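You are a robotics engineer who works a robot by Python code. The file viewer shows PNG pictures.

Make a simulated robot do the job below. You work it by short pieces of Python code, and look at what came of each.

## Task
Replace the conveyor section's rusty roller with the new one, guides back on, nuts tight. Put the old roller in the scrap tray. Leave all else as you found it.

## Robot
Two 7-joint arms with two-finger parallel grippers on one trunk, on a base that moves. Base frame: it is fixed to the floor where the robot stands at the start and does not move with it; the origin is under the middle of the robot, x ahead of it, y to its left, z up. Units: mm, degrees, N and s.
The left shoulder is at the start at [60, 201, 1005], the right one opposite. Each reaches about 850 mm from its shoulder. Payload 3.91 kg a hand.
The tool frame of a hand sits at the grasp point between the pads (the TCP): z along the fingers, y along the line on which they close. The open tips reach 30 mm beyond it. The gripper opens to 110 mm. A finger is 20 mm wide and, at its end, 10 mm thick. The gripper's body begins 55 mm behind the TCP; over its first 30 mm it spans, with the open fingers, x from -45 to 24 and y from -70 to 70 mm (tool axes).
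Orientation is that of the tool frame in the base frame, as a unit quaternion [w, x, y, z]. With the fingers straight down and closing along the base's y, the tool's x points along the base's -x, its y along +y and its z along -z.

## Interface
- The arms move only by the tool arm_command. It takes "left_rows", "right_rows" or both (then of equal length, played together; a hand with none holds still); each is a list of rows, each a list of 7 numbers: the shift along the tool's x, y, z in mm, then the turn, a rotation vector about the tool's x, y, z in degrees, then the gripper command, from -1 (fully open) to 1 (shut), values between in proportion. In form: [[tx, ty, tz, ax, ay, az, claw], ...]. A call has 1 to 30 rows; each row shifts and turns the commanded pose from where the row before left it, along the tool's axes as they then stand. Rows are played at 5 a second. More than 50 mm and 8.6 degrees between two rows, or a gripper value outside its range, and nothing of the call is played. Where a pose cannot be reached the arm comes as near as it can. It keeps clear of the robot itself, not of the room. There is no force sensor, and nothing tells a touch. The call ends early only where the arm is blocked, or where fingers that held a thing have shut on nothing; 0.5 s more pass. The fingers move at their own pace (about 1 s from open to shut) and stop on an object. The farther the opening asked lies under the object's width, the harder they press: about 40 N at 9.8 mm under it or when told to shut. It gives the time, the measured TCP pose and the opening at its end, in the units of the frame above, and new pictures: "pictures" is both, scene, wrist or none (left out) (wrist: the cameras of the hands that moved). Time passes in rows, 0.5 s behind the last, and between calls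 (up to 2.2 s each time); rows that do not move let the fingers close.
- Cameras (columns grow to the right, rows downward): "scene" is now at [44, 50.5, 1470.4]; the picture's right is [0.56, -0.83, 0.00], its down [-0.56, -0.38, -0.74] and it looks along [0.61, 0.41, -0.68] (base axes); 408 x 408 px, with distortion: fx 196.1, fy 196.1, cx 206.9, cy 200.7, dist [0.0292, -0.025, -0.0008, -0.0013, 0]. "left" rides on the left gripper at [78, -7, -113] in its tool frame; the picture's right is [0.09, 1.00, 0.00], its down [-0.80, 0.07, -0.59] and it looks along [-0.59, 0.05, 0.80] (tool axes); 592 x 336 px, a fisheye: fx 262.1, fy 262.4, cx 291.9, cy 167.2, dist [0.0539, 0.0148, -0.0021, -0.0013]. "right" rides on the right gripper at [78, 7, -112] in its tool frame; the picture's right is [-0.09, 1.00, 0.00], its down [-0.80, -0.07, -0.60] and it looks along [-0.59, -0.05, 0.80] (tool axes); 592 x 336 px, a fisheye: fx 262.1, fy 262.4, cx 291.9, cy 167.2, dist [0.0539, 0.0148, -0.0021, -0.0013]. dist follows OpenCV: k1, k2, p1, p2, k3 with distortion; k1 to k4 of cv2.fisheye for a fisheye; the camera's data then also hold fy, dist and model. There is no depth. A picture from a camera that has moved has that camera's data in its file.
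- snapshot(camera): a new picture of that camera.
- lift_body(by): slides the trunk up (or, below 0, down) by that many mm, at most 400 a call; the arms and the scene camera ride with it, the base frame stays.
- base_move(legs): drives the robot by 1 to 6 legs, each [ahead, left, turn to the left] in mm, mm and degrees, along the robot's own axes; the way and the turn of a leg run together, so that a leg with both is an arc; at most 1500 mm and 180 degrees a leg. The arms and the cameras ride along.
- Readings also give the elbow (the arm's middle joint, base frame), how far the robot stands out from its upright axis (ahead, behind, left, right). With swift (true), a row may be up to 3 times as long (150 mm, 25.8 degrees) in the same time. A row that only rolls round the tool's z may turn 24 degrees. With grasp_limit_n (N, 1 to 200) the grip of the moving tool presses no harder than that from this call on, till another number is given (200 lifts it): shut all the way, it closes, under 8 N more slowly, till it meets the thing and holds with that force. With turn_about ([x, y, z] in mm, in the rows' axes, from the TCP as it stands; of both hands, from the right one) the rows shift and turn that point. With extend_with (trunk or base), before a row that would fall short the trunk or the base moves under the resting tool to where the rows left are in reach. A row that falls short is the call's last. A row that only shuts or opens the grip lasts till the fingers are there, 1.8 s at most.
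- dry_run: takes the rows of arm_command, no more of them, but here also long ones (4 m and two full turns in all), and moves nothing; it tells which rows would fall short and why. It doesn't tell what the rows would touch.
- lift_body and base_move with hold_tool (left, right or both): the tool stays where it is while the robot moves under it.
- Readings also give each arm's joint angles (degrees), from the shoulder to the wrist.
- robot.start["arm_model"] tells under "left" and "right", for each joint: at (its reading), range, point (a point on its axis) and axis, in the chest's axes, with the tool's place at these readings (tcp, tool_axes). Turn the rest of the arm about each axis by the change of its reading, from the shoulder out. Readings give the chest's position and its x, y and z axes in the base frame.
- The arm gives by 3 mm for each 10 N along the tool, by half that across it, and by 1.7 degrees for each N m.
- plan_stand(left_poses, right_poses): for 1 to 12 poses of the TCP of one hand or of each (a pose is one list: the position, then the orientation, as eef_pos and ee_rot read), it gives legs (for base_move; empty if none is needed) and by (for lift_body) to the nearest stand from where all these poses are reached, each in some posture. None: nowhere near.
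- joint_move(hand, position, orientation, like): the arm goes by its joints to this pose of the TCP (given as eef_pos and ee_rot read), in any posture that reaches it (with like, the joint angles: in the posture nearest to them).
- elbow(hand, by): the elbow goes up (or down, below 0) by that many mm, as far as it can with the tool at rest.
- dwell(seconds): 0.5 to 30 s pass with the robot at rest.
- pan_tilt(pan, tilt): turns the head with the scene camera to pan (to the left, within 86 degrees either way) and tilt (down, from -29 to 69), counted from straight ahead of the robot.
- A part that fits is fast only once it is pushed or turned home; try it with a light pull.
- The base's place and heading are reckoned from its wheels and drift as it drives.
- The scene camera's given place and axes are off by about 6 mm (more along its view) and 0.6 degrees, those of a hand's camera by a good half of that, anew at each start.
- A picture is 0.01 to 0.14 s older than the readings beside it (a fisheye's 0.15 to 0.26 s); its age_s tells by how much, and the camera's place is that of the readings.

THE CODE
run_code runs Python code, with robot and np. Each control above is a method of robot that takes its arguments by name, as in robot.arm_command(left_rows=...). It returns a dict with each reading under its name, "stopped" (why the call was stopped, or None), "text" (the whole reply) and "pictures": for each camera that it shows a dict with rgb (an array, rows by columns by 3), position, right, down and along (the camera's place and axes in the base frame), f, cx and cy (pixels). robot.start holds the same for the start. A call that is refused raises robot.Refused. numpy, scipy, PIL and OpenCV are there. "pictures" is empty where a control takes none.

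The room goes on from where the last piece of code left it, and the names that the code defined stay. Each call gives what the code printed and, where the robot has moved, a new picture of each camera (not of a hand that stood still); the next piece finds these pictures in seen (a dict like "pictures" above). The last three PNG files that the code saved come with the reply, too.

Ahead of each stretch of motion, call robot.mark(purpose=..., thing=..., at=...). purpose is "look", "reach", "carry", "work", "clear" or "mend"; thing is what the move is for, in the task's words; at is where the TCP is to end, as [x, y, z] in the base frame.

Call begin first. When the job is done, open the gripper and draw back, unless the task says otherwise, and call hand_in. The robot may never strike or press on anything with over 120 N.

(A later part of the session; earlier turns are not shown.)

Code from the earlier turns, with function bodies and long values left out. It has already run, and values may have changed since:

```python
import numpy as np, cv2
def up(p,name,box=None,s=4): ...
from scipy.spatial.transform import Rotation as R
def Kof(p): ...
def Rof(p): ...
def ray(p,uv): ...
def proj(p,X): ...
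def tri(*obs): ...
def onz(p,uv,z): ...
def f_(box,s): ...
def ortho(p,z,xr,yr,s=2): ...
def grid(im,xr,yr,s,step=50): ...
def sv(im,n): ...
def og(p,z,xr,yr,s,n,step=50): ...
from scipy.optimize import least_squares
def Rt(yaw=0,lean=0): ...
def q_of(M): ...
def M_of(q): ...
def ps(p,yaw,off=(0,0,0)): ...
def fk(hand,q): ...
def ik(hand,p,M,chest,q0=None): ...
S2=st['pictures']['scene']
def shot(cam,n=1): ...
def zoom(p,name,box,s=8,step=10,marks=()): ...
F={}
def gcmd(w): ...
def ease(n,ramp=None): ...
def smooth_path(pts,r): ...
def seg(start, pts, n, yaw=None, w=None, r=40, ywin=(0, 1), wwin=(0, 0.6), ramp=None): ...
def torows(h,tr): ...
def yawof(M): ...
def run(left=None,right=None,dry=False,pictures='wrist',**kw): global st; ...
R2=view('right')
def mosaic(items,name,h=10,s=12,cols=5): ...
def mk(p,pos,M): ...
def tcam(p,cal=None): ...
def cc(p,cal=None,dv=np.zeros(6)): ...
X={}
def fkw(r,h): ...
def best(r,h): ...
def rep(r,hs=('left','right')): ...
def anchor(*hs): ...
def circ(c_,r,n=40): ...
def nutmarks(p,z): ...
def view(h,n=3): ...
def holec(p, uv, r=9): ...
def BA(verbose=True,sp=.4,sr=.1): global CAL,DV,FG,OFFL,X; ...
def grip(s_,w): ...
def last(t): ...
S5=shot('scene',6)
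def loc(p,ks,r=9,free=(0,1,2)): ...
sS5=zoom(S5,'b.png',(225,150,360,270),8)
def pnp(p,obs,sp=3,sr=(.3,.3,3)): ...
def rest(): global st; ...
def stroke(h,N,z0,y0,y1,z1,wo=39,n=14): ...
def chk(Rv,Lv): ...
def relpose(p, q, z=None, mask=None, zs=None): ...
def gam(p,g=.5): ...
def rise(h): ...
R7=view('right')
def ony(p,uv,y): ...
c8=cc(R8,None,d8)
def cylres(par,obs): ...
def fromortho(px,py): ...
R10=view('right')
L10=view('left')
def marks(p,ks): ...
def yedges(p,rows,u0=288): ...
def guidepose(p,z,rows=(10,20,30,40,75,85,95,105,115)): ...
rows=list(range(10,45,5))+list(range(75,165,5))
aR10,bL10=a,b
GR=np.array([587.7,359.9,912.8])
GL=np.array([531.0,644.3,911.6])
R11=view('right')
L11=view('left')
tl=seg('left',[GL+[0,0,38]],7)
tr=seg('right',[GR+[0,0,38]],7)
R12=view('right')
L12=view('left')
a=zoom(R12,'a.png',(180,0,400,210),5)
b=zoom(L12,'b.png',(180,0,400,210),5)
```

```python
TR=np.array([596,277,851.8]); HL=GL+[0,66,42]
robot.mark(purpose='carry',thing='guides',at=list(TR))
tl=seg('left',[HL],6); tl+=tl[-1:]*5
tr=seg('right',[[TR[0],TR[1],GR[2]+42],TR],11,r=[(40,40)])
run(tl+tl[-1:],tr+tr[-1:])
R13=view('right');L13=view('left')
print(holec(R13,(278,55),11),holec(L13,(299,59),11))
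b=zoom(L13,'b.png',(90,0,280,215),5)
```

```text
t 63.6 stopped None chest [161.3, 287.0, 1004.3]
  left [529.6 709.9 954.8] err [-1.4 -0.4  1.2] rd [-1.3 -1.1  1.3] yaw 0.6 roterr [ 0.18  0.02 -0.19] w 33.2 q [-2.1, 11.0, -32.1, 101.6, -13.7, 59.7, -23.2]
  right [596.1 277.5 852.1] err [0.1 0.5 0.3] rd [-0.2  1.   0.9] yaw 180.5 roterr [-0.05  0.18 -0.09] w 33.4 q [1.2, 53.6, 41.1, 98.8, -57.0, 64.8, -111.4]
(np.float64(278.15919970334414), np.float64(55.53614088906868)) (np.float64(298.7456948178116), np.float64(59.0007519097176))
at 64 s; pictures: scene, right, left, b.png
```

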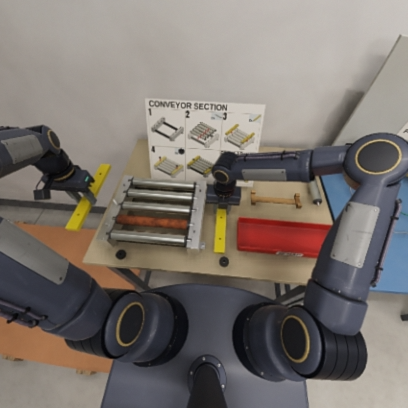

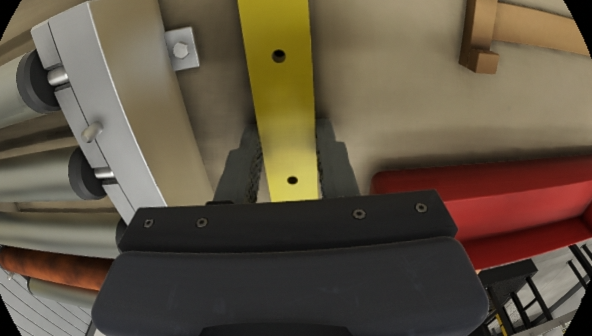

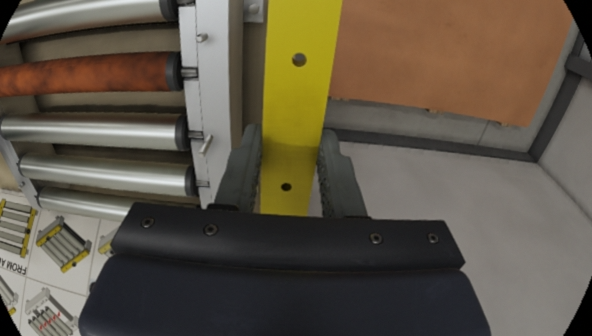

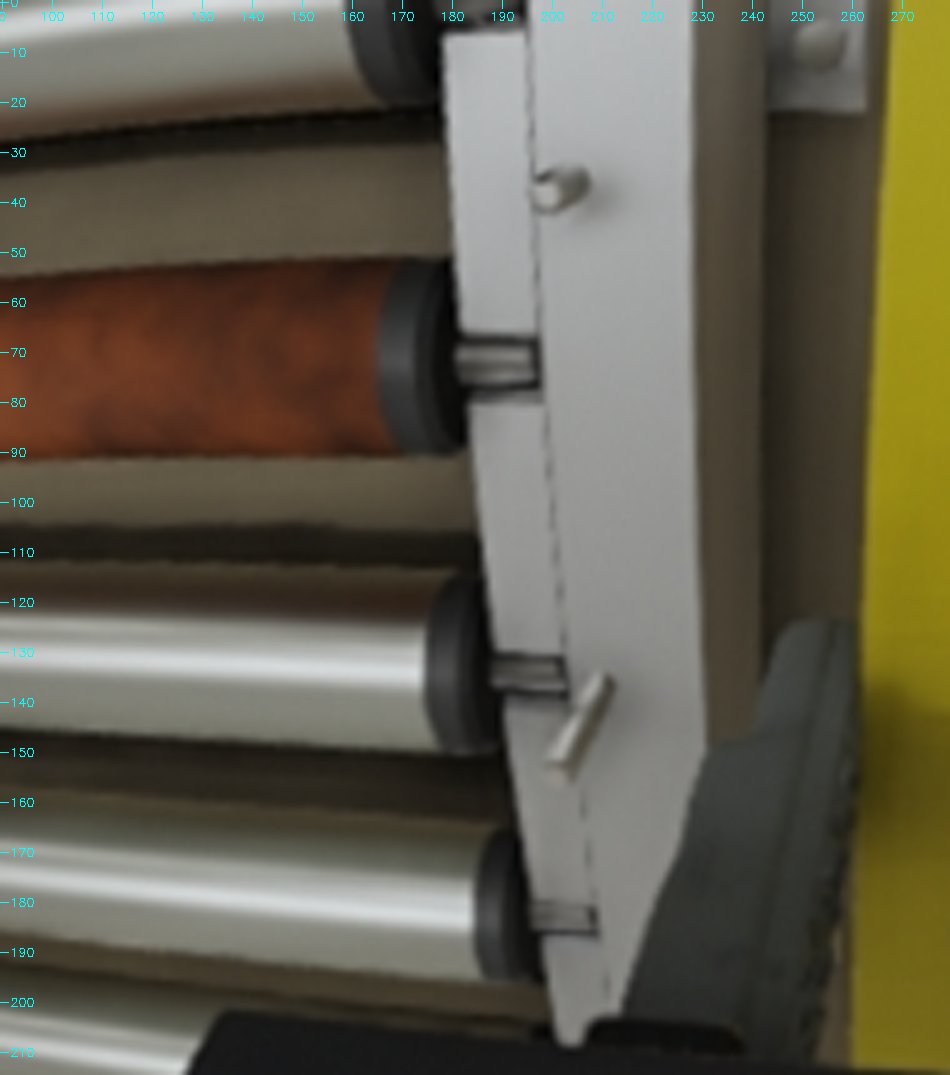

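```python
bL13=b
robot.mark(purpose='clear',thing='guide',at=list(TR))
run(right=[(TR,180.5,43),(TR,180.5,43)],pictures=None)
R14=view('right'); print(holec(R14,(278,55),11),holec(R14,(292,180),8),holec(R13,(292,180),8))
RO=np.array([504.2,501.8,893.8])
robot.mark(purpose='reach',thing='rusty roller',at=list(RO))
tr=seg('right',[[TR[0],TR[1],975],[RO[0],RO[1],975],RO+[0,0,32]],16,yaw=90.5,r=[(55,50),(70,40)],ywin=(.12,.97),ramp=2.5)
print(max(abs(np.diff([e[1] for e in tr]))))
run(right=tr+tr[-1:])
R15=view('right');L15=view('left')
a=zoom(R15,'a.png',(150,0,430,210),5)
```

```text
t 64.6 stopped None chest [161.3, 287.0, 1004.3]
  right [596.3 278.3 851.2] err [ 0.3  1.3 -0.6] rd [ 1.1  0.8 -0.4] yaw 180.5 roterr [-0.09  0.23 -0.05] w 43.2 q [1.1, 53.8, 41.1, 98.7, -57.0, 64.8, -111.4]
(np.float64(278.8028437173108), np.float64(55.50027396653734)) (np.float64(292.53989100646265), np.float64(180.29064681539415)) (np.float64(292.0927740400153), np.float64(179.82727619943003))
7.785467128027705
t 68.3 stopped None chest [161.5, 287.9, 1005.1]
  right [504.3 502.5 926. ] err [0.1 0.7 0.2] rd [ 0.4  0.1 -0.3] yaw 90.5 roterr [0.22 0.05 0.07] w 43.2 q [-40.8, 60.2, 27.6, 74.7, -35.7, 71.6, -12.4]
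at 68 s; pictures: scene, right, a.png
```

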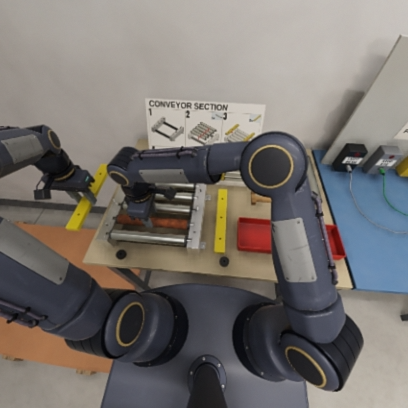

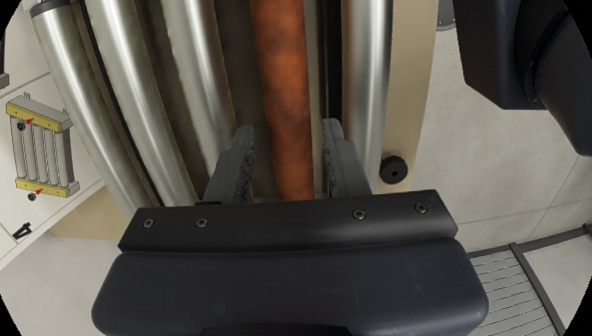

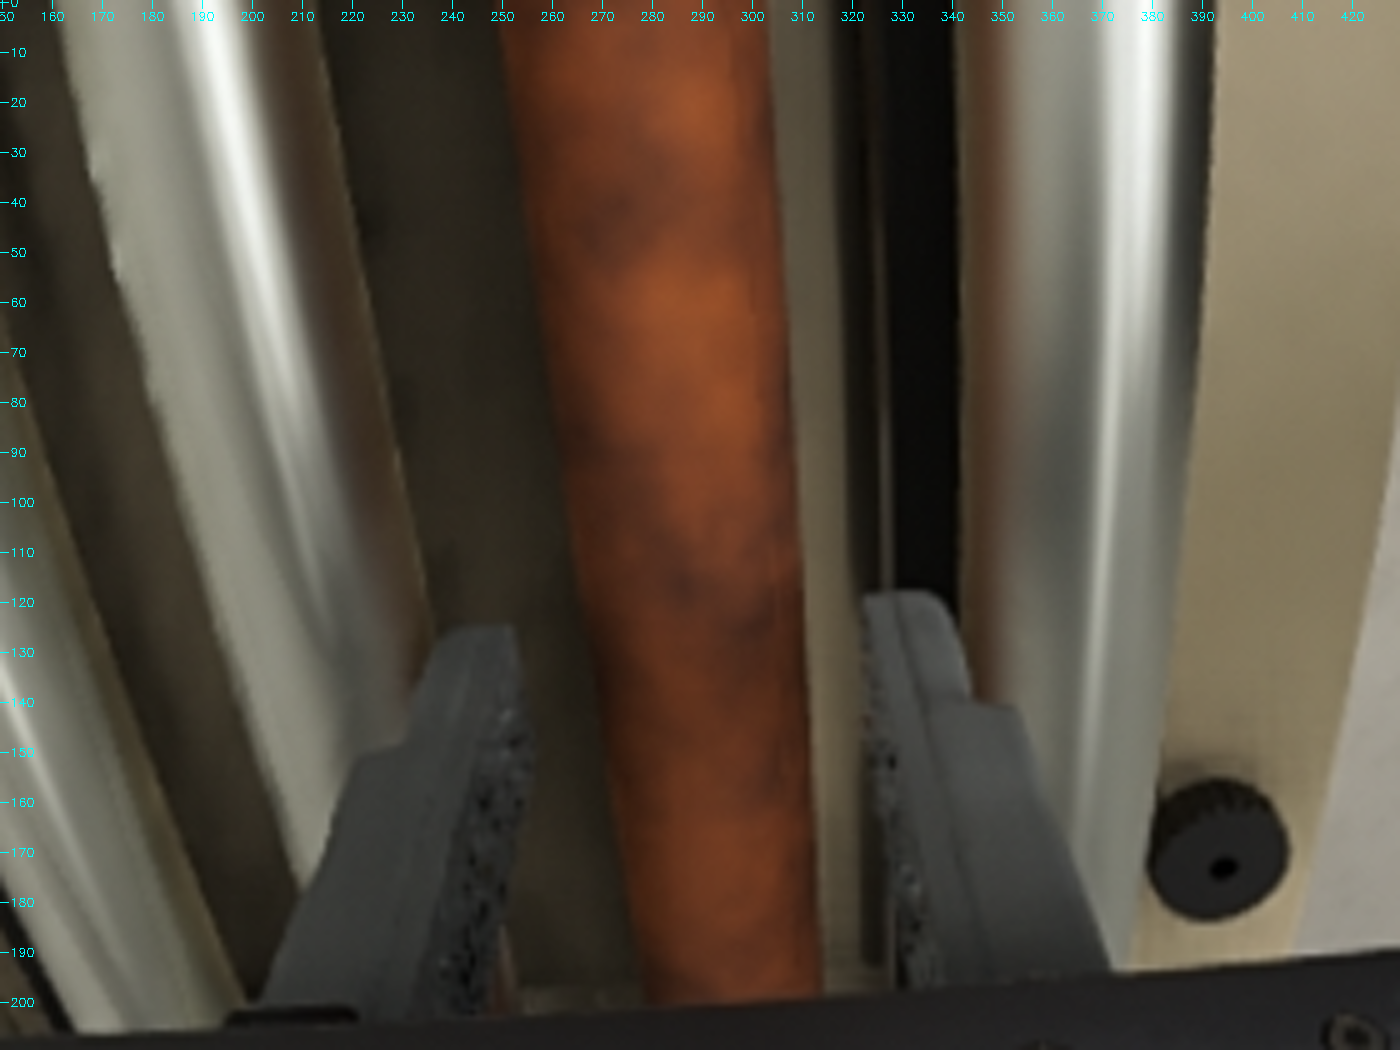

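```python
from scipy.ndimage import map_coordinates
def sil(c_,y0,sl,z,r,xs,side):
    # silhouette points of a cylinder along tool x
    o=c_['position']; out=[]
    u=np.array([1,sl,0.]);u/=np.linalg.norm(u)
    for x in xs:
        A=np.array([x,y0+sl*x,z]); v=o-A; v-=u*(v@u); D=np.linalg.norm(v); e1=v/D; e2=np.cross(u,e1)
        out.append(A+r*(r/D*e1+side*np.sqrt(1-(r/D)**2)*e2))
    return proj(c_,out)
def fitcyl(p,y0,z,sl=0,r=15,xs=np.arange(-20,80,4.),win=4,fixz=False,sides=(-1,1)):
    c_=tcam(p); im=np.sqrt(p['rgb'].astype(float)); pts=[]
    for side in sides:
        for u,v in sil(c_,y0,sl,z,r,xs,side):
            if v<2: continue
            us=np.arange(-win,win+.01,.25)+u; pr=np.array([np.mean([map_coordinates(im[...,k],[np.full(len(us),v+dv),us],order=1) for dv in(-1,0,1)],0) for k in range(3)])
            g=np.linalg.norm(pr[:,4:]-pr[:,:-4],axis=0); g=np.clip(g-.6*g.max(),0,None); i=g.argmax(); w_=g*(abs(np.arange(len(g))-i)<5); pts.append(((w_*us[2:-2]).sum()/w_.sum(),v))
    rs=[ray(c_,q) for q in pts]
    def res(x):
        A=np.array([0,x[0],x[2]]);u=np.array([1,x[1],0.])
        return np.r_[[abs(np.cross(d,u)@(A-o))/np.linalg.norm(np.cross(d,u))-r for o,d in rs],(x[2]-z)*(10 if fixz else .01)]
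    s_=least_squares(res,[y0,sl,z],loss='soft_l1',f_scale=.3); print('axis y %.2f angle %.2f z %.1f rms %.2f'%(s_.x[0],np.degrees(s_.x[1]),s_.x[2],np.median(abs(s_.fun))))
    return s_.x,pts
mk_=[]
for y in (0,-55,55): mk_+=fitcyl(R15,y,51,xs=np.arange(-50 if y==0 else 15,80,4.))[1]
a=zoom(R15,'a.png',(150,0,430,210),4,marks=mk_)
```

```text
axis y 0.20 angle 0.18 z 42.8 rms 0.09
axis y -51.14 angle -0.02 z 42.6 rms 0.09
axis y 51.45 angle 0.22 z 41.9 rms 0.05
at 68 s; pictures: a.png
```

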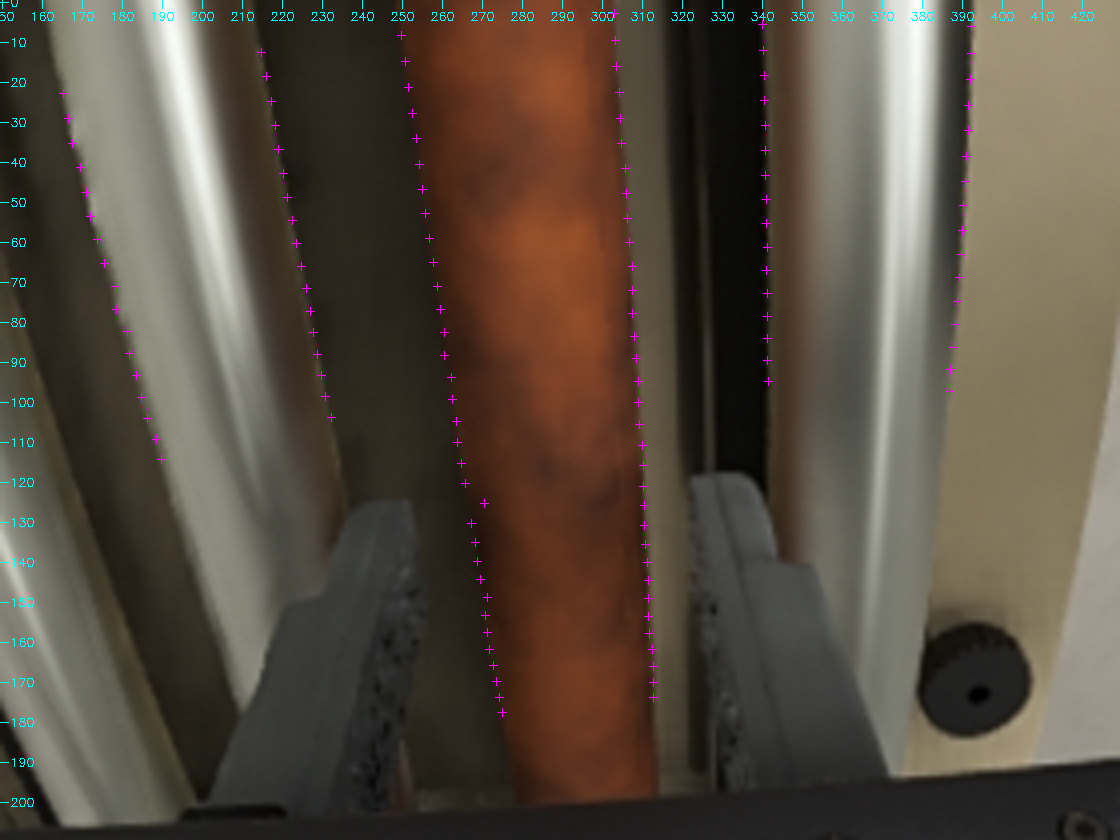

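```python
RO=np.array([503.7,501.8,892.2])
robot.mark(purpose='reach',thing='rusty roller',at=list(RO))
tr=seg('right',[RO],4); tr+=grip(last(tr),0); run(right=tr+tr[-1:])
R16=view('right');L16=view('left')
for y in (0,-55,55): fitcyl(R16,y,19,r=16,xs=np.arange(25,80,3.))
a=zoom(L15,'a.png',(140,30,230,110),10);a=zoom(L16,'b.png',(140,30,230,110),10)
```

```text
t 70.4 stopped None chest [161.5, 287.8, 1005.1]
  right [504.9 502.6 892.8] err [1.2 0.8 0.6] rd [ 0.9  0.4 -0.4] yaw 90.5 roterr [ 0.17 -0.21  0.  ] w 30.8 q [-40.6, 62.6, 26.0, 76.7, -37.2, 67.2, -11.3]
axis y -0.06 angle 0.13 z 18.9 rms 0.08
axis y -54.32 angle 0.16 z 18.4 rms 0.06
axis y 54.77 angle 0.39 z 18.1 rms 0.04
at 70 s; pictures: scene, right, a.png, b.png
```

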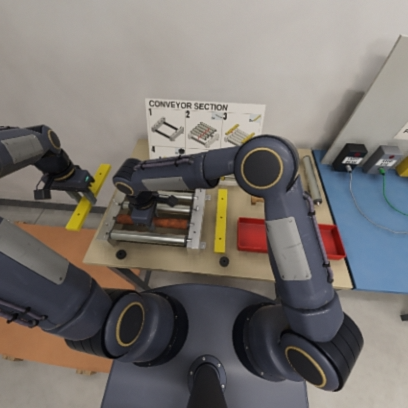

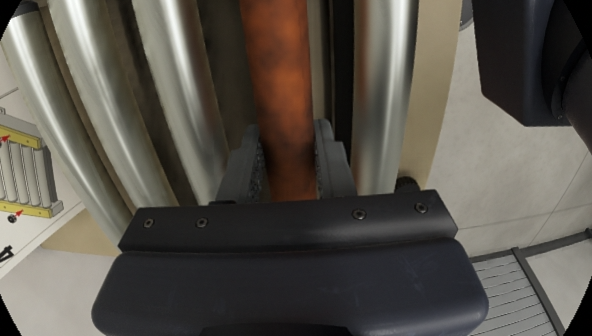

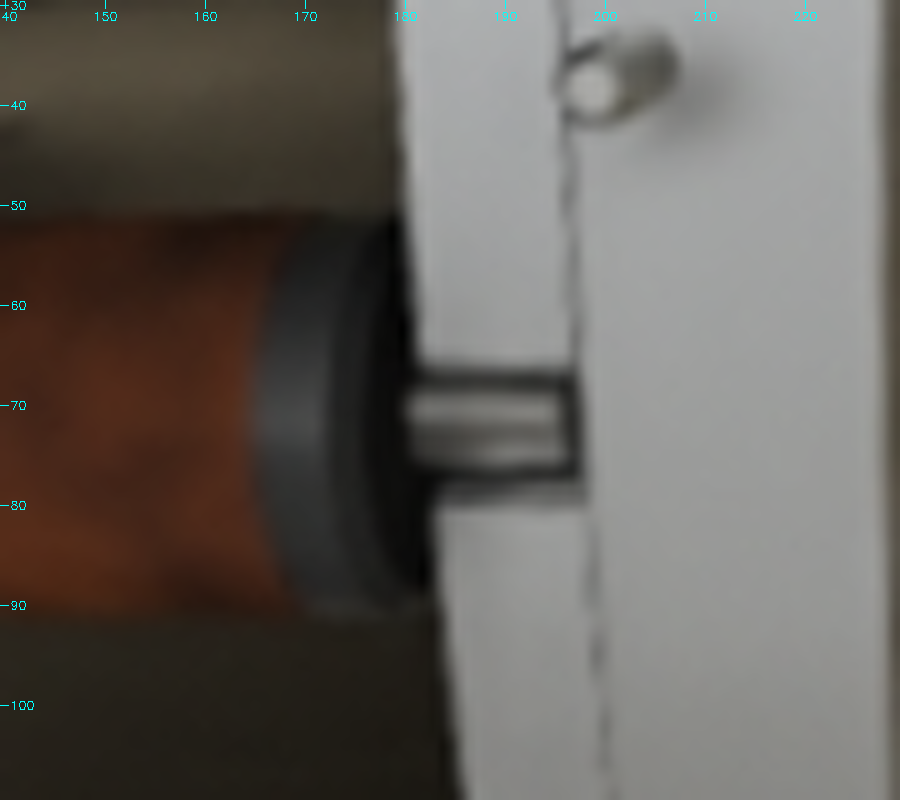

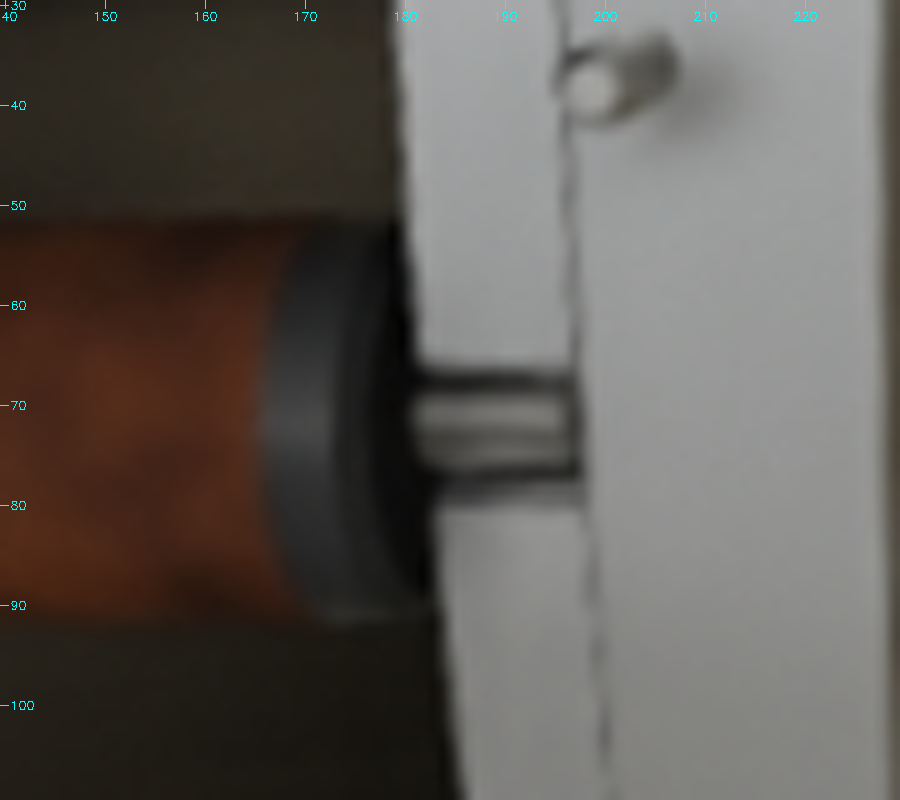

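```python
robot.mark(purpose='carry',thing='rusty roller',at=list(RO+[0,0,17]))
tr=seg('right',[RO+[0,0,17]],4); run(right=tr+tr[-1:])
R17=view('right');L17=view('left')
for y,z in ((0,19),(-55,36),(55,36)): fitcyl(R17,y,z,r=16,xs=np.arange(25,80,3.))
a=zoom(L17,'a.png',(140,30,230,110),10)
print('tray FL top',tri((cc(R2),(201.5,62.5)),(c8,(375,83))),tri((cc(R2),(201.5,62.5)),(cc(R7),(376,196))))
print('tray BL top',tri((cc(R2),(210,137)),(cc(R7),(419,135)),(cc(R12),(425,107))))
print('tray BR top',tri((cc(R2),(63,153)),(cc(R7),(568,206))))
print('tray FR top',tri((cc(R2),(39,104)),(cc(R7),(529,247))))
og(cc(R2),850,(400,800),(-180,300),2,'b.png')
```

```text
t 71.6 stopped None chest [160.5, 287.3, 1005.5]
  right [503.1 502.6 909.7] err [-0.6  0.8  0.5] rd [ 0.   1.  -0.8] yaw 90.5 roterr [ 0.13 -0.18  0.12] w 30.8 q [-40.3, 61.6, 27.8, 75.8, -37.4, 69.8, -11.2]
axis y -0.20 angle 0.28 z 18.9 rms 0.06
axis y -55.31 angle 0.22 z 35.6 rms 0.07
axis y 54.07 angle 0.38 z 34.2 rms 0.06
tray FL top (array([450. , 216.7, 845.2]), [6.1, 6.1]) (array([456.9, 211. , 811.6]), [0.2, 0.2])
tray BL top (array([564.9, 218.8, 840.3]), [11.9, 6.4, 5.6])
tray BR top (array([ 558.2, -104.4,  859.9]), [0.7, 0.7])
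tray FR top (array([ 456.1, -110.2,  857.2]), [3.8, 3.8])
at 72 s; pictures: scene, right, a.png, b.png
```

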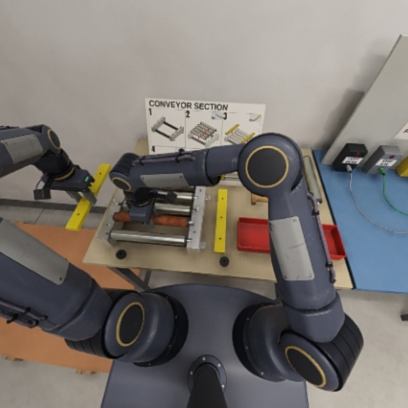

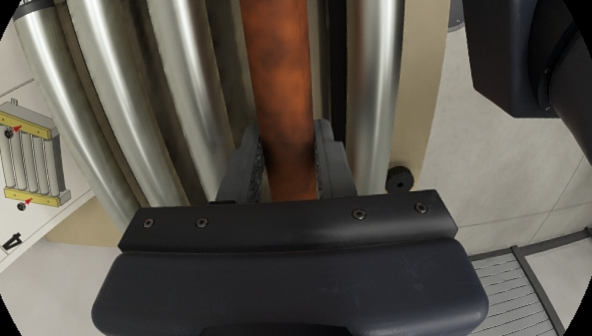

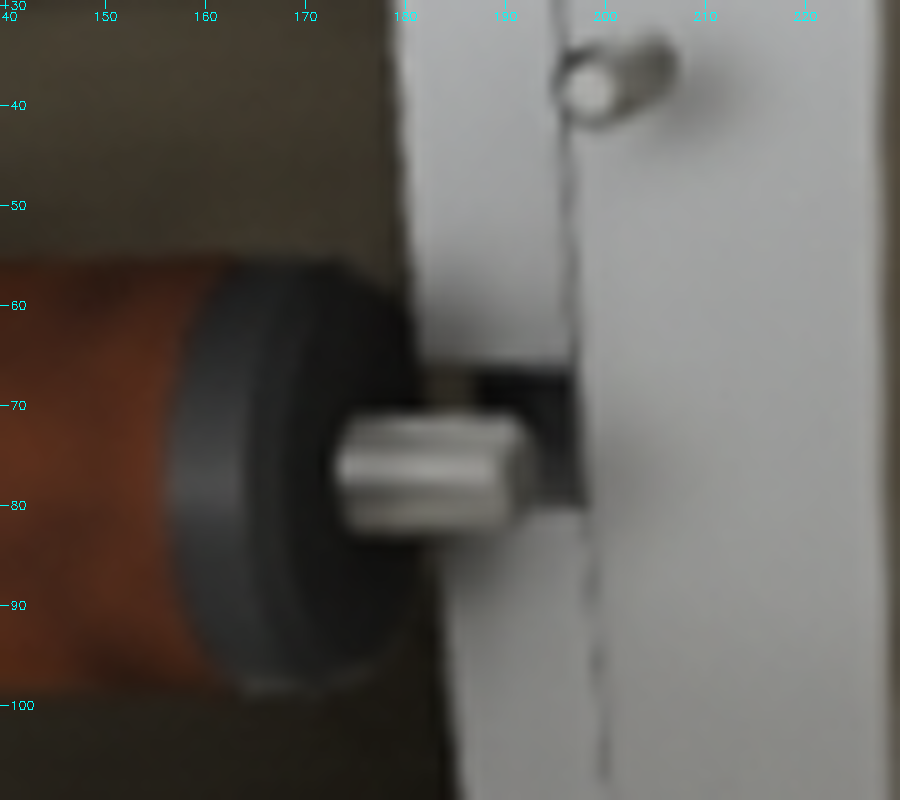

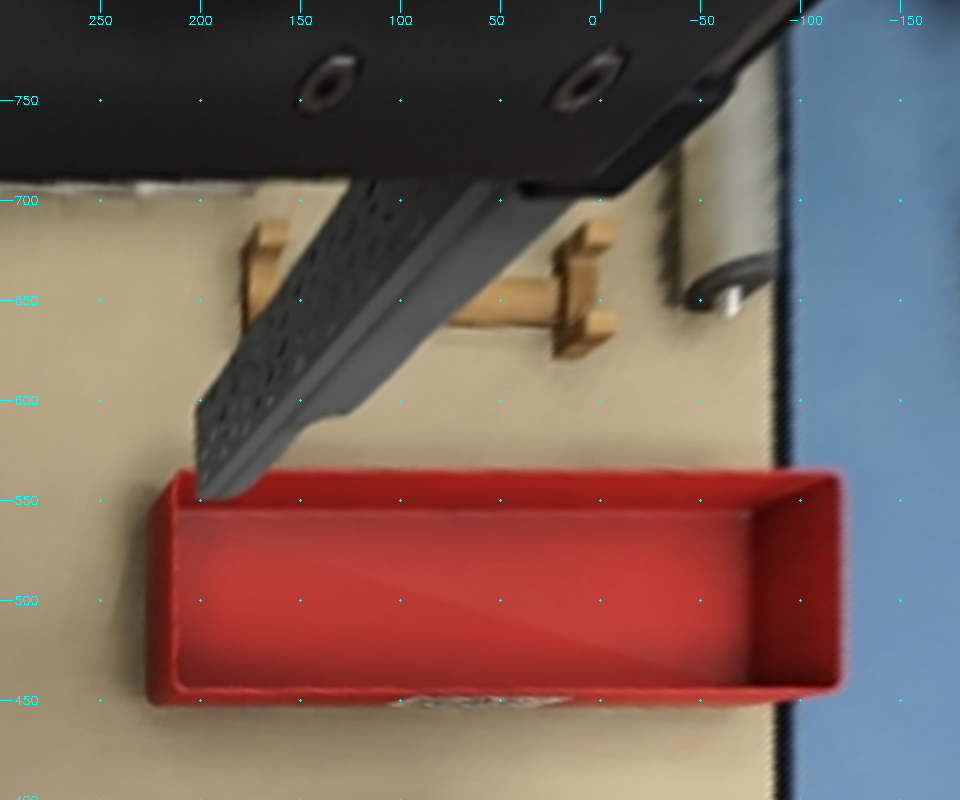

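```python
TY=np.array([506,54,857.3])
robot.mark(purpose='carry',thing='rusty roller',at=list(TY))
tr=seg('right',[[RO[0],RO[1],960],[TY[0],TY[1],960],TY],19,yaw=90.3,r=[(40,60),(70,45)],ramp=4)
run(right=tr+tr[-1:])
R18=view('right');S18=shot('scene',6);L18=view('left')
fitcyl(R18,0,19,r=16,xs=np.arange(25,80,3.))
sS=zoom(S18,'a.png',(215,125,370,275),7)
```

```text
t 75.8 stopped None chest [162.1, 285.1, 1006.3]
  right [506.8  54.2 857.5] err [0.8 0.2 0.2] rd [ 0.2  1.8 -0.5] yaw 90.3 roterr [ 0.16 -0.13 -0.24] w 30.8 q [17.1, 18.8, 16.7, 127.1, -40.0, 41.6, -58.9]
axis y -0.99 angle 0.74 z 21.2 rms 0.24
at 76 s; pictures: scene, right, a.png
```

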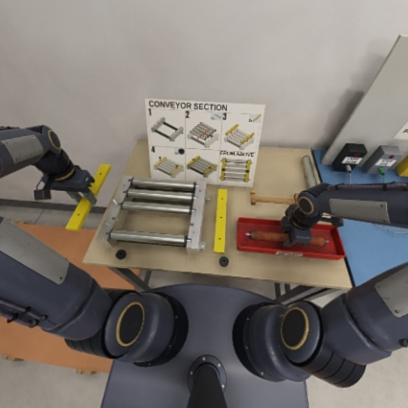

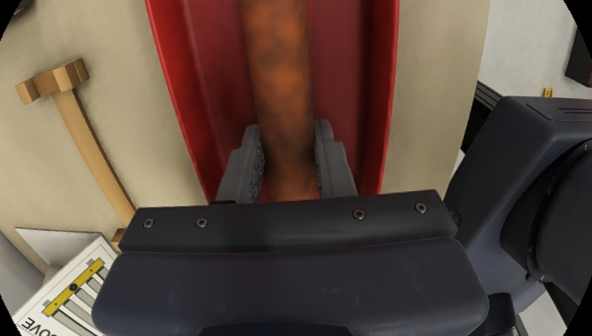

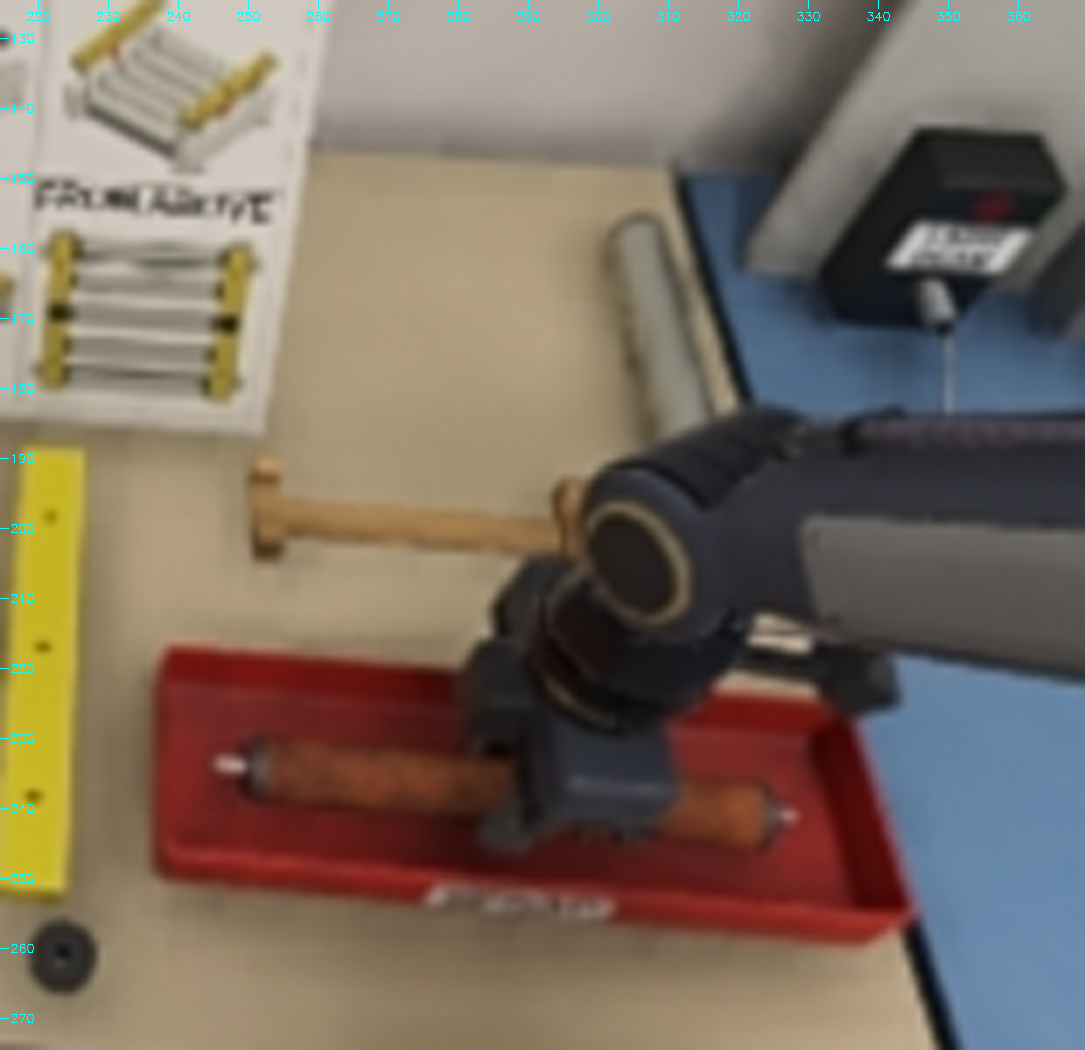

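```python
def scam(p,d): return mk(p,S2['position']+d[:3],R.from_rotvec(np.radians(d[3:])).as_matrix()@Rof(S2))
so=[(X[k],v[-1][1]) for k,v in F.items() if v[-1][0]['model']!='fisheye' and k in X]
so+=[(np.array([506,54+136.5,838.5]),sS(215,764)),(np.array([506.7,54-136.5,838.5]),sS(797,818)),(np.array([408,258,838]),sS(62,955))]
s_=least_squares(lambda d:np.r_[(proj(scam(S2,d),[x for x,_ in so])-[u for _,u in so]).ravel()/.35,d/[6,6,6,.6,.6,.6]],np.zeros(6),loss='soft_l1'); DS=s_.x; print(DS.round(2),(s_.fun[:-6]*.35).round(1))
SC=scam(S18,DS)
print('near face centre',onz(SC,sS5(740,416),836),'axle tip',onz(SC,sS5(747,440),836))
print('far top',onz(SC,sS(640,213),849),'mid',onz(SC,sS(658,320),836))
o2=lambda px,py:proj(cc(R2),(800-py/2,300-px/2,850))
print('R2 near face',onz(cc(R2),o2(733,288),836),'tip',onz(cc(R2),o2(733,313),836),tri((cc(R2),o2(733,313)),(SC,sS5(747,440))))
print('panel foot',onz(SC,sS(742,270),820),'table back',onz(SC,sS(670,168),820))
print('box',tri((SC,sS(918,130)),(cc(R2),(96,281))),onz(SC,sS(825,322),830),onz(cc(R2),(110,238),830))
sv(grid(ortho(scam(S5,DS),836,(550,1000),(-300,200),2),(550,1000),(-300,200),2),'a.png')
og(SC,836,(550,1000),(-300,200),2,'b.png')
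```

```text
[ 7.05 -4.08  2.79  0.15  0.67  0.06] [ 0.1  0.6 -0.   0.6  0.   0.5  0.4 -0.6  0.3 -0.1 -0.   0.  -0.  -0.1
 -0.9 -0.3 -0.2 -0.8 -0.1  0.4 -0.1 -0.   0.5 -0.1]
near face centre [668.1 -81.2 836. ] axle tip [654.5 -81.6 836. ]
far top [907.4 -77.7 849. ] mid [828.4 -79.6 836. ]
R2 near face [667.2 -83.4 836. ] tip [654.2 -83.4 836. ] (array([651.9, -79.5, 839.4]), [0.2, 0.2])
panel foot [ 893.3 -150.2  820. ] table back [ 987.  -123.3  820. ]
box (array([ 884.9, -188. ,  941.1]), [0.6, 0.6]) [ 842.1 -183.6  830. ] [ 844.1 -172.6  830. ]
at 76 s; pictures: a.png, b.png
```

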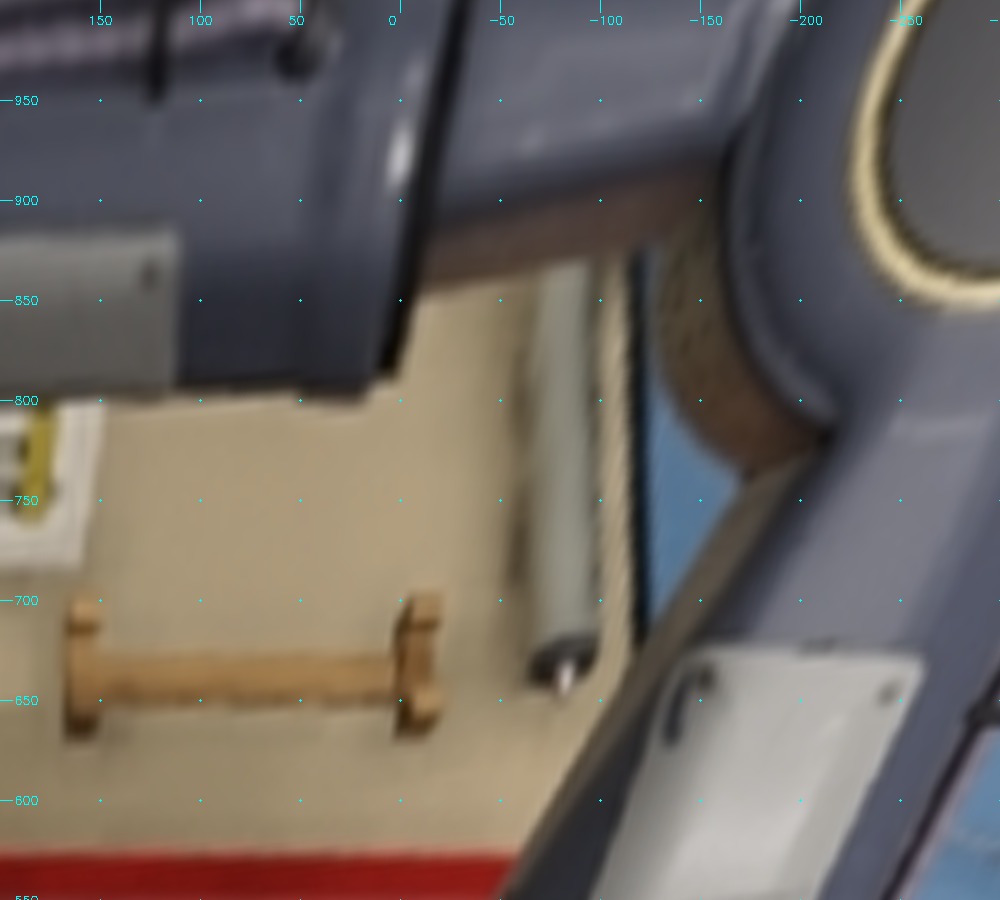

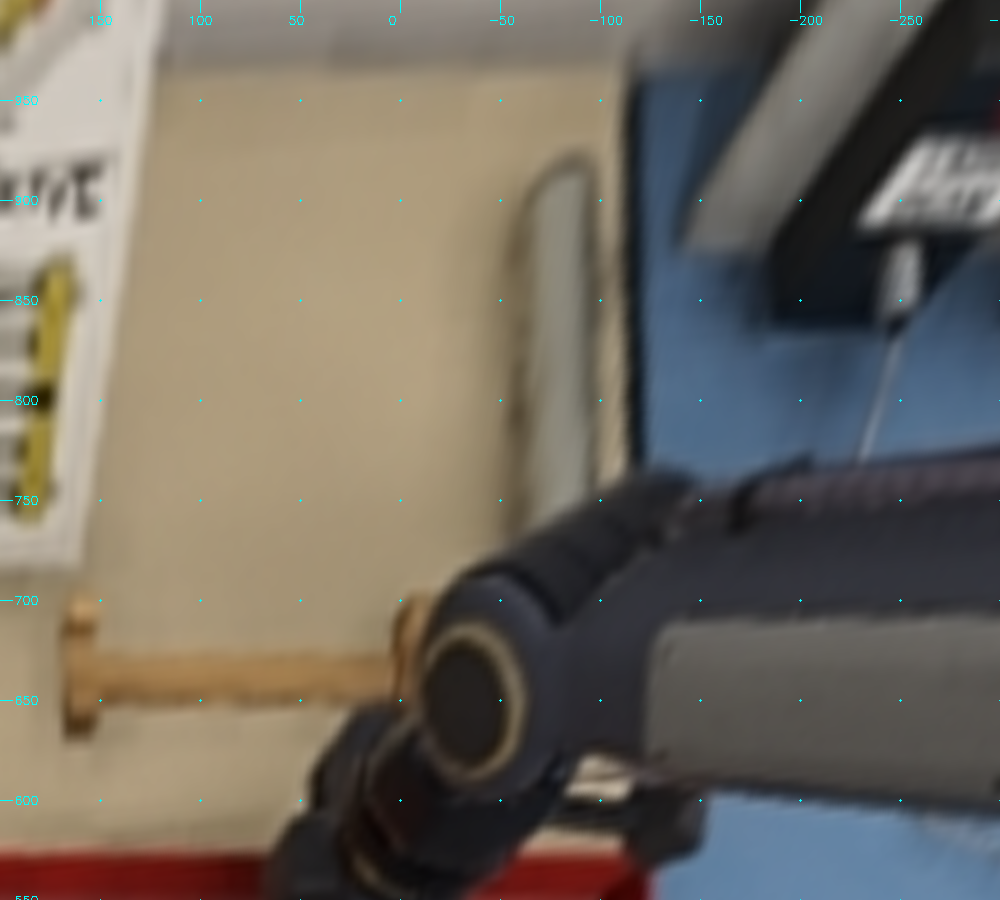

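```python
robot.mark(purpose='clear',thing='rusty roller',at=list(TY))
run(right=[(TY,90.3,52)],pictures=None)
W1=np.array([722,-80,935.])
tr=seg('right',[[TY[0],TY[1],955],W1],14,yaw=0.8,r=[(55,70)],ywin=(.1,1),ramp=2)
print(max(abs(np.diff([e[1] for e in tr]))))
run(right=tr+seg(last(tr),[[790,-80,925],[790,-80,855]],6),dry=True)
robot.mark(purpose='reach',thing='new roller',at=[790,-80,855])
run(right=tr+tr[-1:])
R19=view('right')
x_,pts=fitcyl(R19,0,99,r=16,xs=np.arange(-80,45,4.),win=6)
a=zoom(R19,'a.png',(230,0,340,70),10,marks=pts)
```

```text
t 76.8 stopped None chest [162.2, 285.1, 1006.2]
  right [507.   54.  855.8] err [ 1.   0.  -1.5] rd [ 0.5  0.6 -2.1] yaw 90.3 roterr [ 0.18 -0.02 -0.26] w 52.0 q [17.1, 19.1, 16.6, 127.1, -40.2, 41.4, -58.7]
8.287037037037052
right_rows 20 max step 33.6 8.3
every row is in reach
t 80.7 stopped None chest [161.7, 286.1, 1006.2]
  right [721.2 -78.9 934.8] err [-0.8  1.1 -0.2] rd [-1.3  1.  -0.6] yaw 0.8 roterr [ 0.24 -0.16  0.08] w 52.0 q [14.7, 37.9, 3.3, 67.4, -22.6, 71.5, -6.0]
axis y -2.37 angle 1.02 z 102.4 rms 0.15
at 81 s; pictures: scene, right, a.png
```

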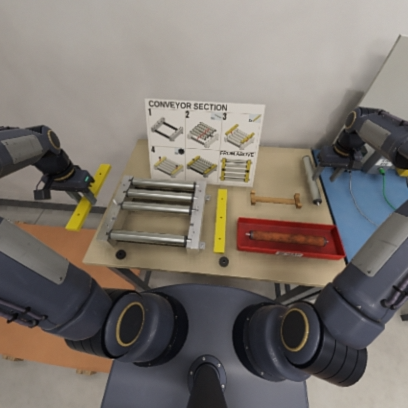

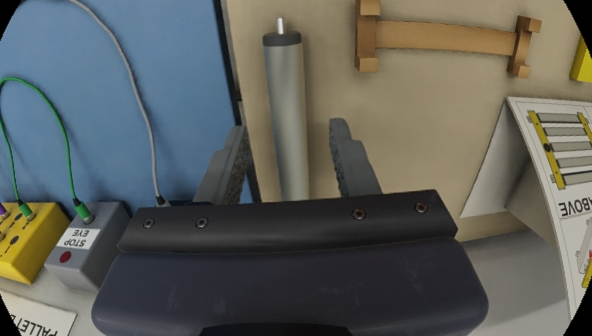

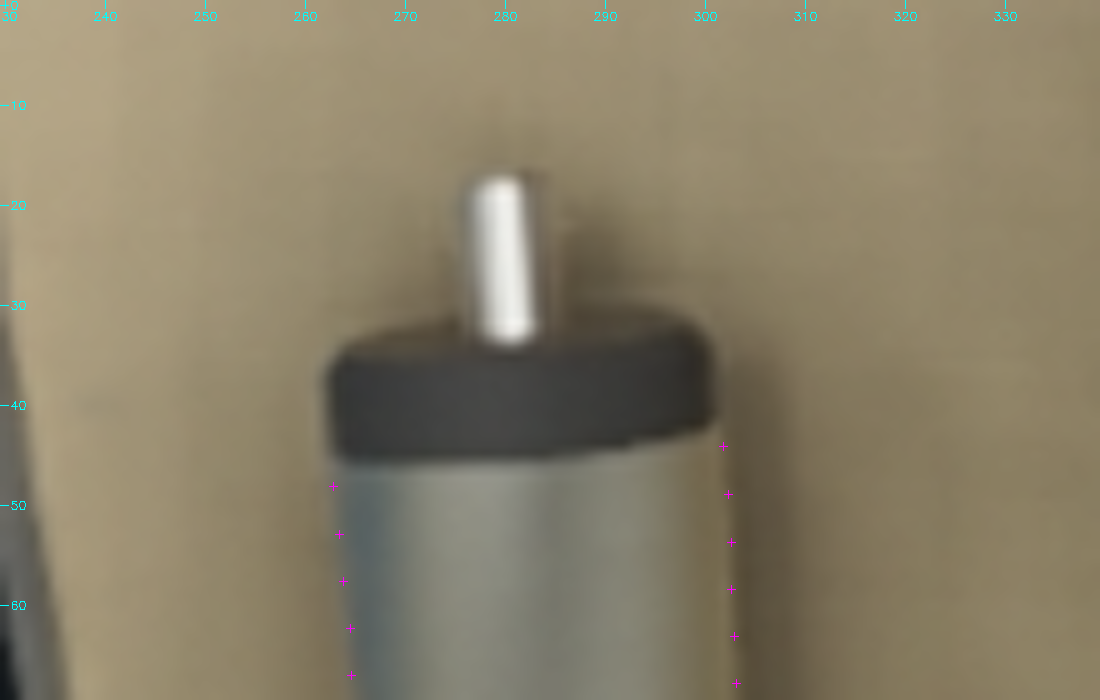

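```python
x_,pts=fitcyl(R19,-2.3,99.5,r=16,sl=.017,xs=np.arange(-80,45,4.),win=3,fixz=True)
print('cap boundary',onz(cc(R19),a(520,458),852),'axle tip',onz(cc(R19),a(502,175),839),'axle root',onz(cc(R19),a(512,344),840))
print('installed: right cap boundary',onz(cc(R10),aR10(172,480),889.3),'stud',onz(cc(R10),aR10(459,889),893.3))
print('left cap boundary',onz(cc(L10),bL10(230,480),888),'stud',onz(cc(L10),bL10(438,927),892))
A0=R19['tp']+R19['tM']@np.array([-68,x_[0]-68*x_[1],99.5]); print(A0)
```

```text
axis y -2.27 angle 1.08 z 99.5 rms 0.22
cap boundary [675.  -81.5 852. ] axle tip [654.8 -81.6 839. ] axle root [668.  -81.9 840. ]
installed: right cap boundary [619.8 387.6 889.3] stud [560.3 359.8 893.3]
left cap boundary [501.3 616.8 888. ] stud [559.5 644.3 892. ]
[790.3219358  -82.0846778  835.67925601]
at 81 s; pictures: none, as the robot has not moved
```

```python
NW=np.array([789.8,-81.9,855.])
robot.mark(purpose='reach',thing='new roller',at=list(NW))
tr=seg('right',[NW+[0,0,65],NW],8,yaw=-0.1,w=46,r=[(45,35)]); tr+=grip(last(tr),0)
run(right=tr+tr[-1:])
R20=view('right'); x_,pts=fitcyl(R20,0,19,r=16,xs=np.arange(25,80,3.))
```

```text
t 83.8 stopped None chest [162.3, 287.3, 1004.5]
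  right [790.3 -80.6 854.7] err [ 0.5  1.3 -0.3] rd [ 0.4  0.7 -0.2] yaw -0.1 roterr [-0.1  -0.21 -0.06] w 30.9 q [15.8, 55.9, 4.2, 48.6, -24.3, 71.9, -6.0]
axis y -0.02 angle 0.12 z 21.5 rms 0.06
at 84 s; pictures: scene, right
```

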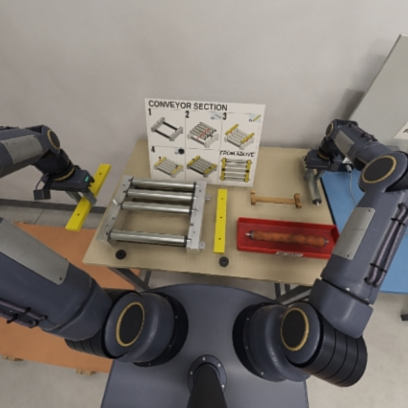

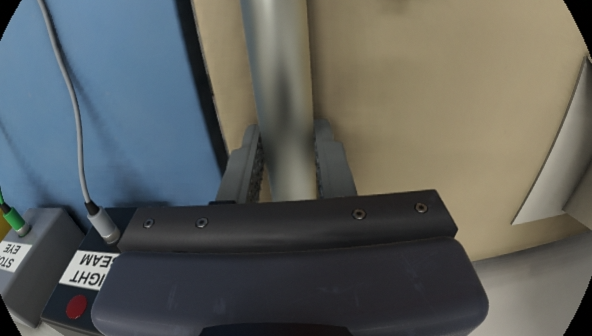

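```python
tr=seg('right',[NW+[0,0,105],[530,70,965],[RO[0],RO[1],962],RO+[0,0,19]],24,yaw=90.5,r=[(70,60),(140,140),(55,32)],ywin=(.08,.66),ramp=4)
for p,y,w in tr[::2]: print(p.round(0),round(y),(p[:2]+137*np.array([np.cos(np.radians(y)),np.sin(np.radians(y))])).round(0))
ends=np.array([p[:2]+137*np.array([np.cos(np.radians(y)),np.sin(np.radians(y))]) for p,y,w in tr])
print(ends[ends[:,1]>120][:,0].max(),max(abs(np.diff([e[1] for e in tr]))))
assert ends[ends[:,1]>120][:,0].max()<730
robot.mark(purpose='carry',thing='new roller',at=list(RO))
run(right=tr+tr[-1:])
R21=view('right');L21=view('left')
for y,z in ((0,19),(-55,38),(55,38)): fitcyl(R21,y,z,r=16,xs=np.arange(25,80,3.))
a=zoom(L21,'a.png',(140,30,230,110),10)
```

```text
[790. -82. 860.] 0 [927. -82.]
[789. -82. 902.] 0 [926. -82.]
[752. -60. 959.] 11 [887. -34.]
[681. -18. 962.] 26 [804.  43.]
[612.  27. 963.] 42 [713. 118.]
[557.  89. 964.] 58 [631. 205.]
[528. 166. 964.] 73 [567. 297.]
[519. 248. 964.] 89 [522. 385.]
[514. 331. 963.] 90 [513. 468.]
[509. 413. 963.] 90 [508. 550.]
[504. 489. 953.] 90 [503. 626.]
[504. 502. 916.] 90 [503. 639.]
670.1451992899952 7.810344827586221
t 89.6 stopped None chest [160.1, 287.8, 1003.2]
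  right [503.  502.9 911.4] err [-0.7  1.1  0.2] rd [0.9 0.1 1.2] yaw 90.5 roterr [ 0.2   0.06 -0.19] w 30.9 q [-40.8, 61.1, 26.9, 75.6, -36.1, 69.7, -11.8]
axis y 0.26 angle -0.43 z 23.0 rms 0.24
axis y -55.49 angle -0.11 z 37.7 rms 0.09
axis y 53.83 angle 0.16 z 37.1 rms 0.04
at 90 s; pictures: scene, right, a.png
```

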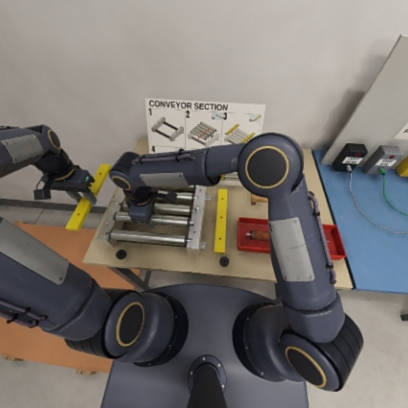

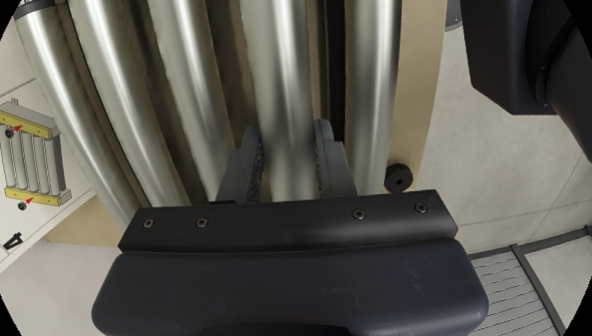

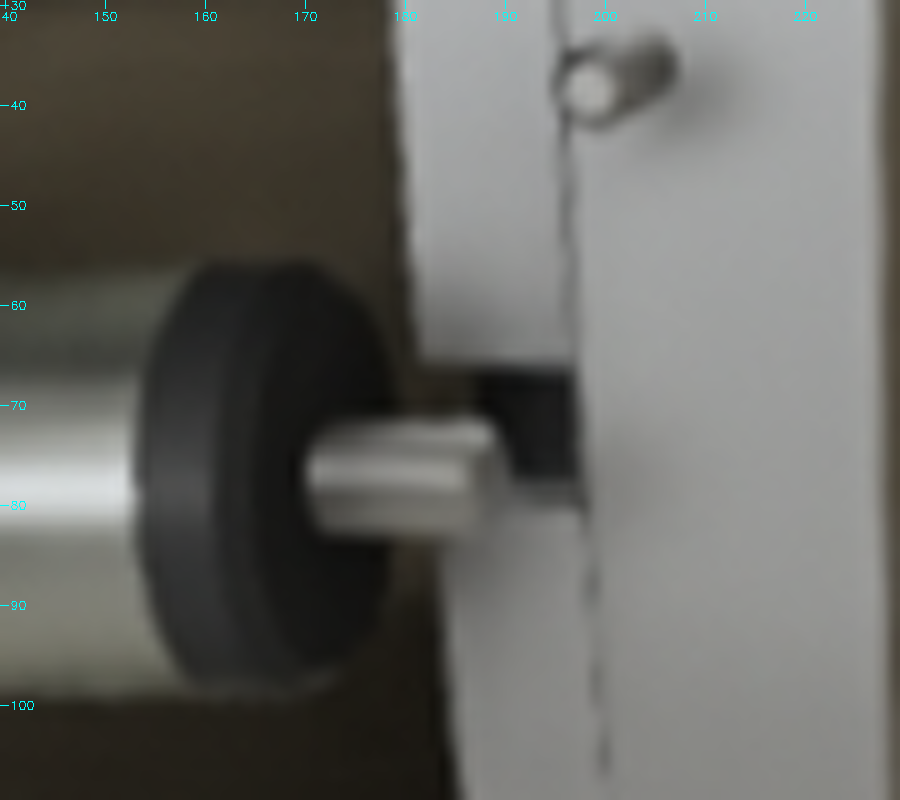

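```python
RN=RO+[0.1,1.25,-1.2]
robot.mark(purpose='carry',thing='new roller',at=list(RN))
tr=seg('right',[RN+[0,0,16.5],RN],6,yaw=90.65,r=2,ywin=(0,.2))
run(right=tr+tr[-1:])
R22=view('right');L22=view('left');S22=shot('scene',6)
for y,z in ((0,19),(-55,18),(55,18)): fitcyl(R22,y,z,r=16,xs=np.arange(25,80,3.))
a=zoom(L22,'a.png',(140,30,230,110),10); up(L22,'b.png',(0,0,300,220),4); up(S22,'c.png',(90,160,240,270),7)
```

```text
t 91.1 stopped None chest [159.8, 287.7, 1003.3]
  right [503.  503.3 892.4] err [-0.8  0.2  1.4] rd [ 0.5 -0.1  2.4] yaw 90.7 roterr [ 0.09  0.08 -0.33] w 30.9 q [-40.7, 62.7, 26.0, 76.4, -36.8, 67.5, -11.3]
axis y -0.17 angle 0.04 z 20.2 rms 0.09
axis y -55.32 angle 0.11 z 19.7 rms 0.06
axis y 53.97 angle 0.22 z 19.6 rms 0.03
at 91 s; pictures: scene, right, a.png, b.png, c.png
```

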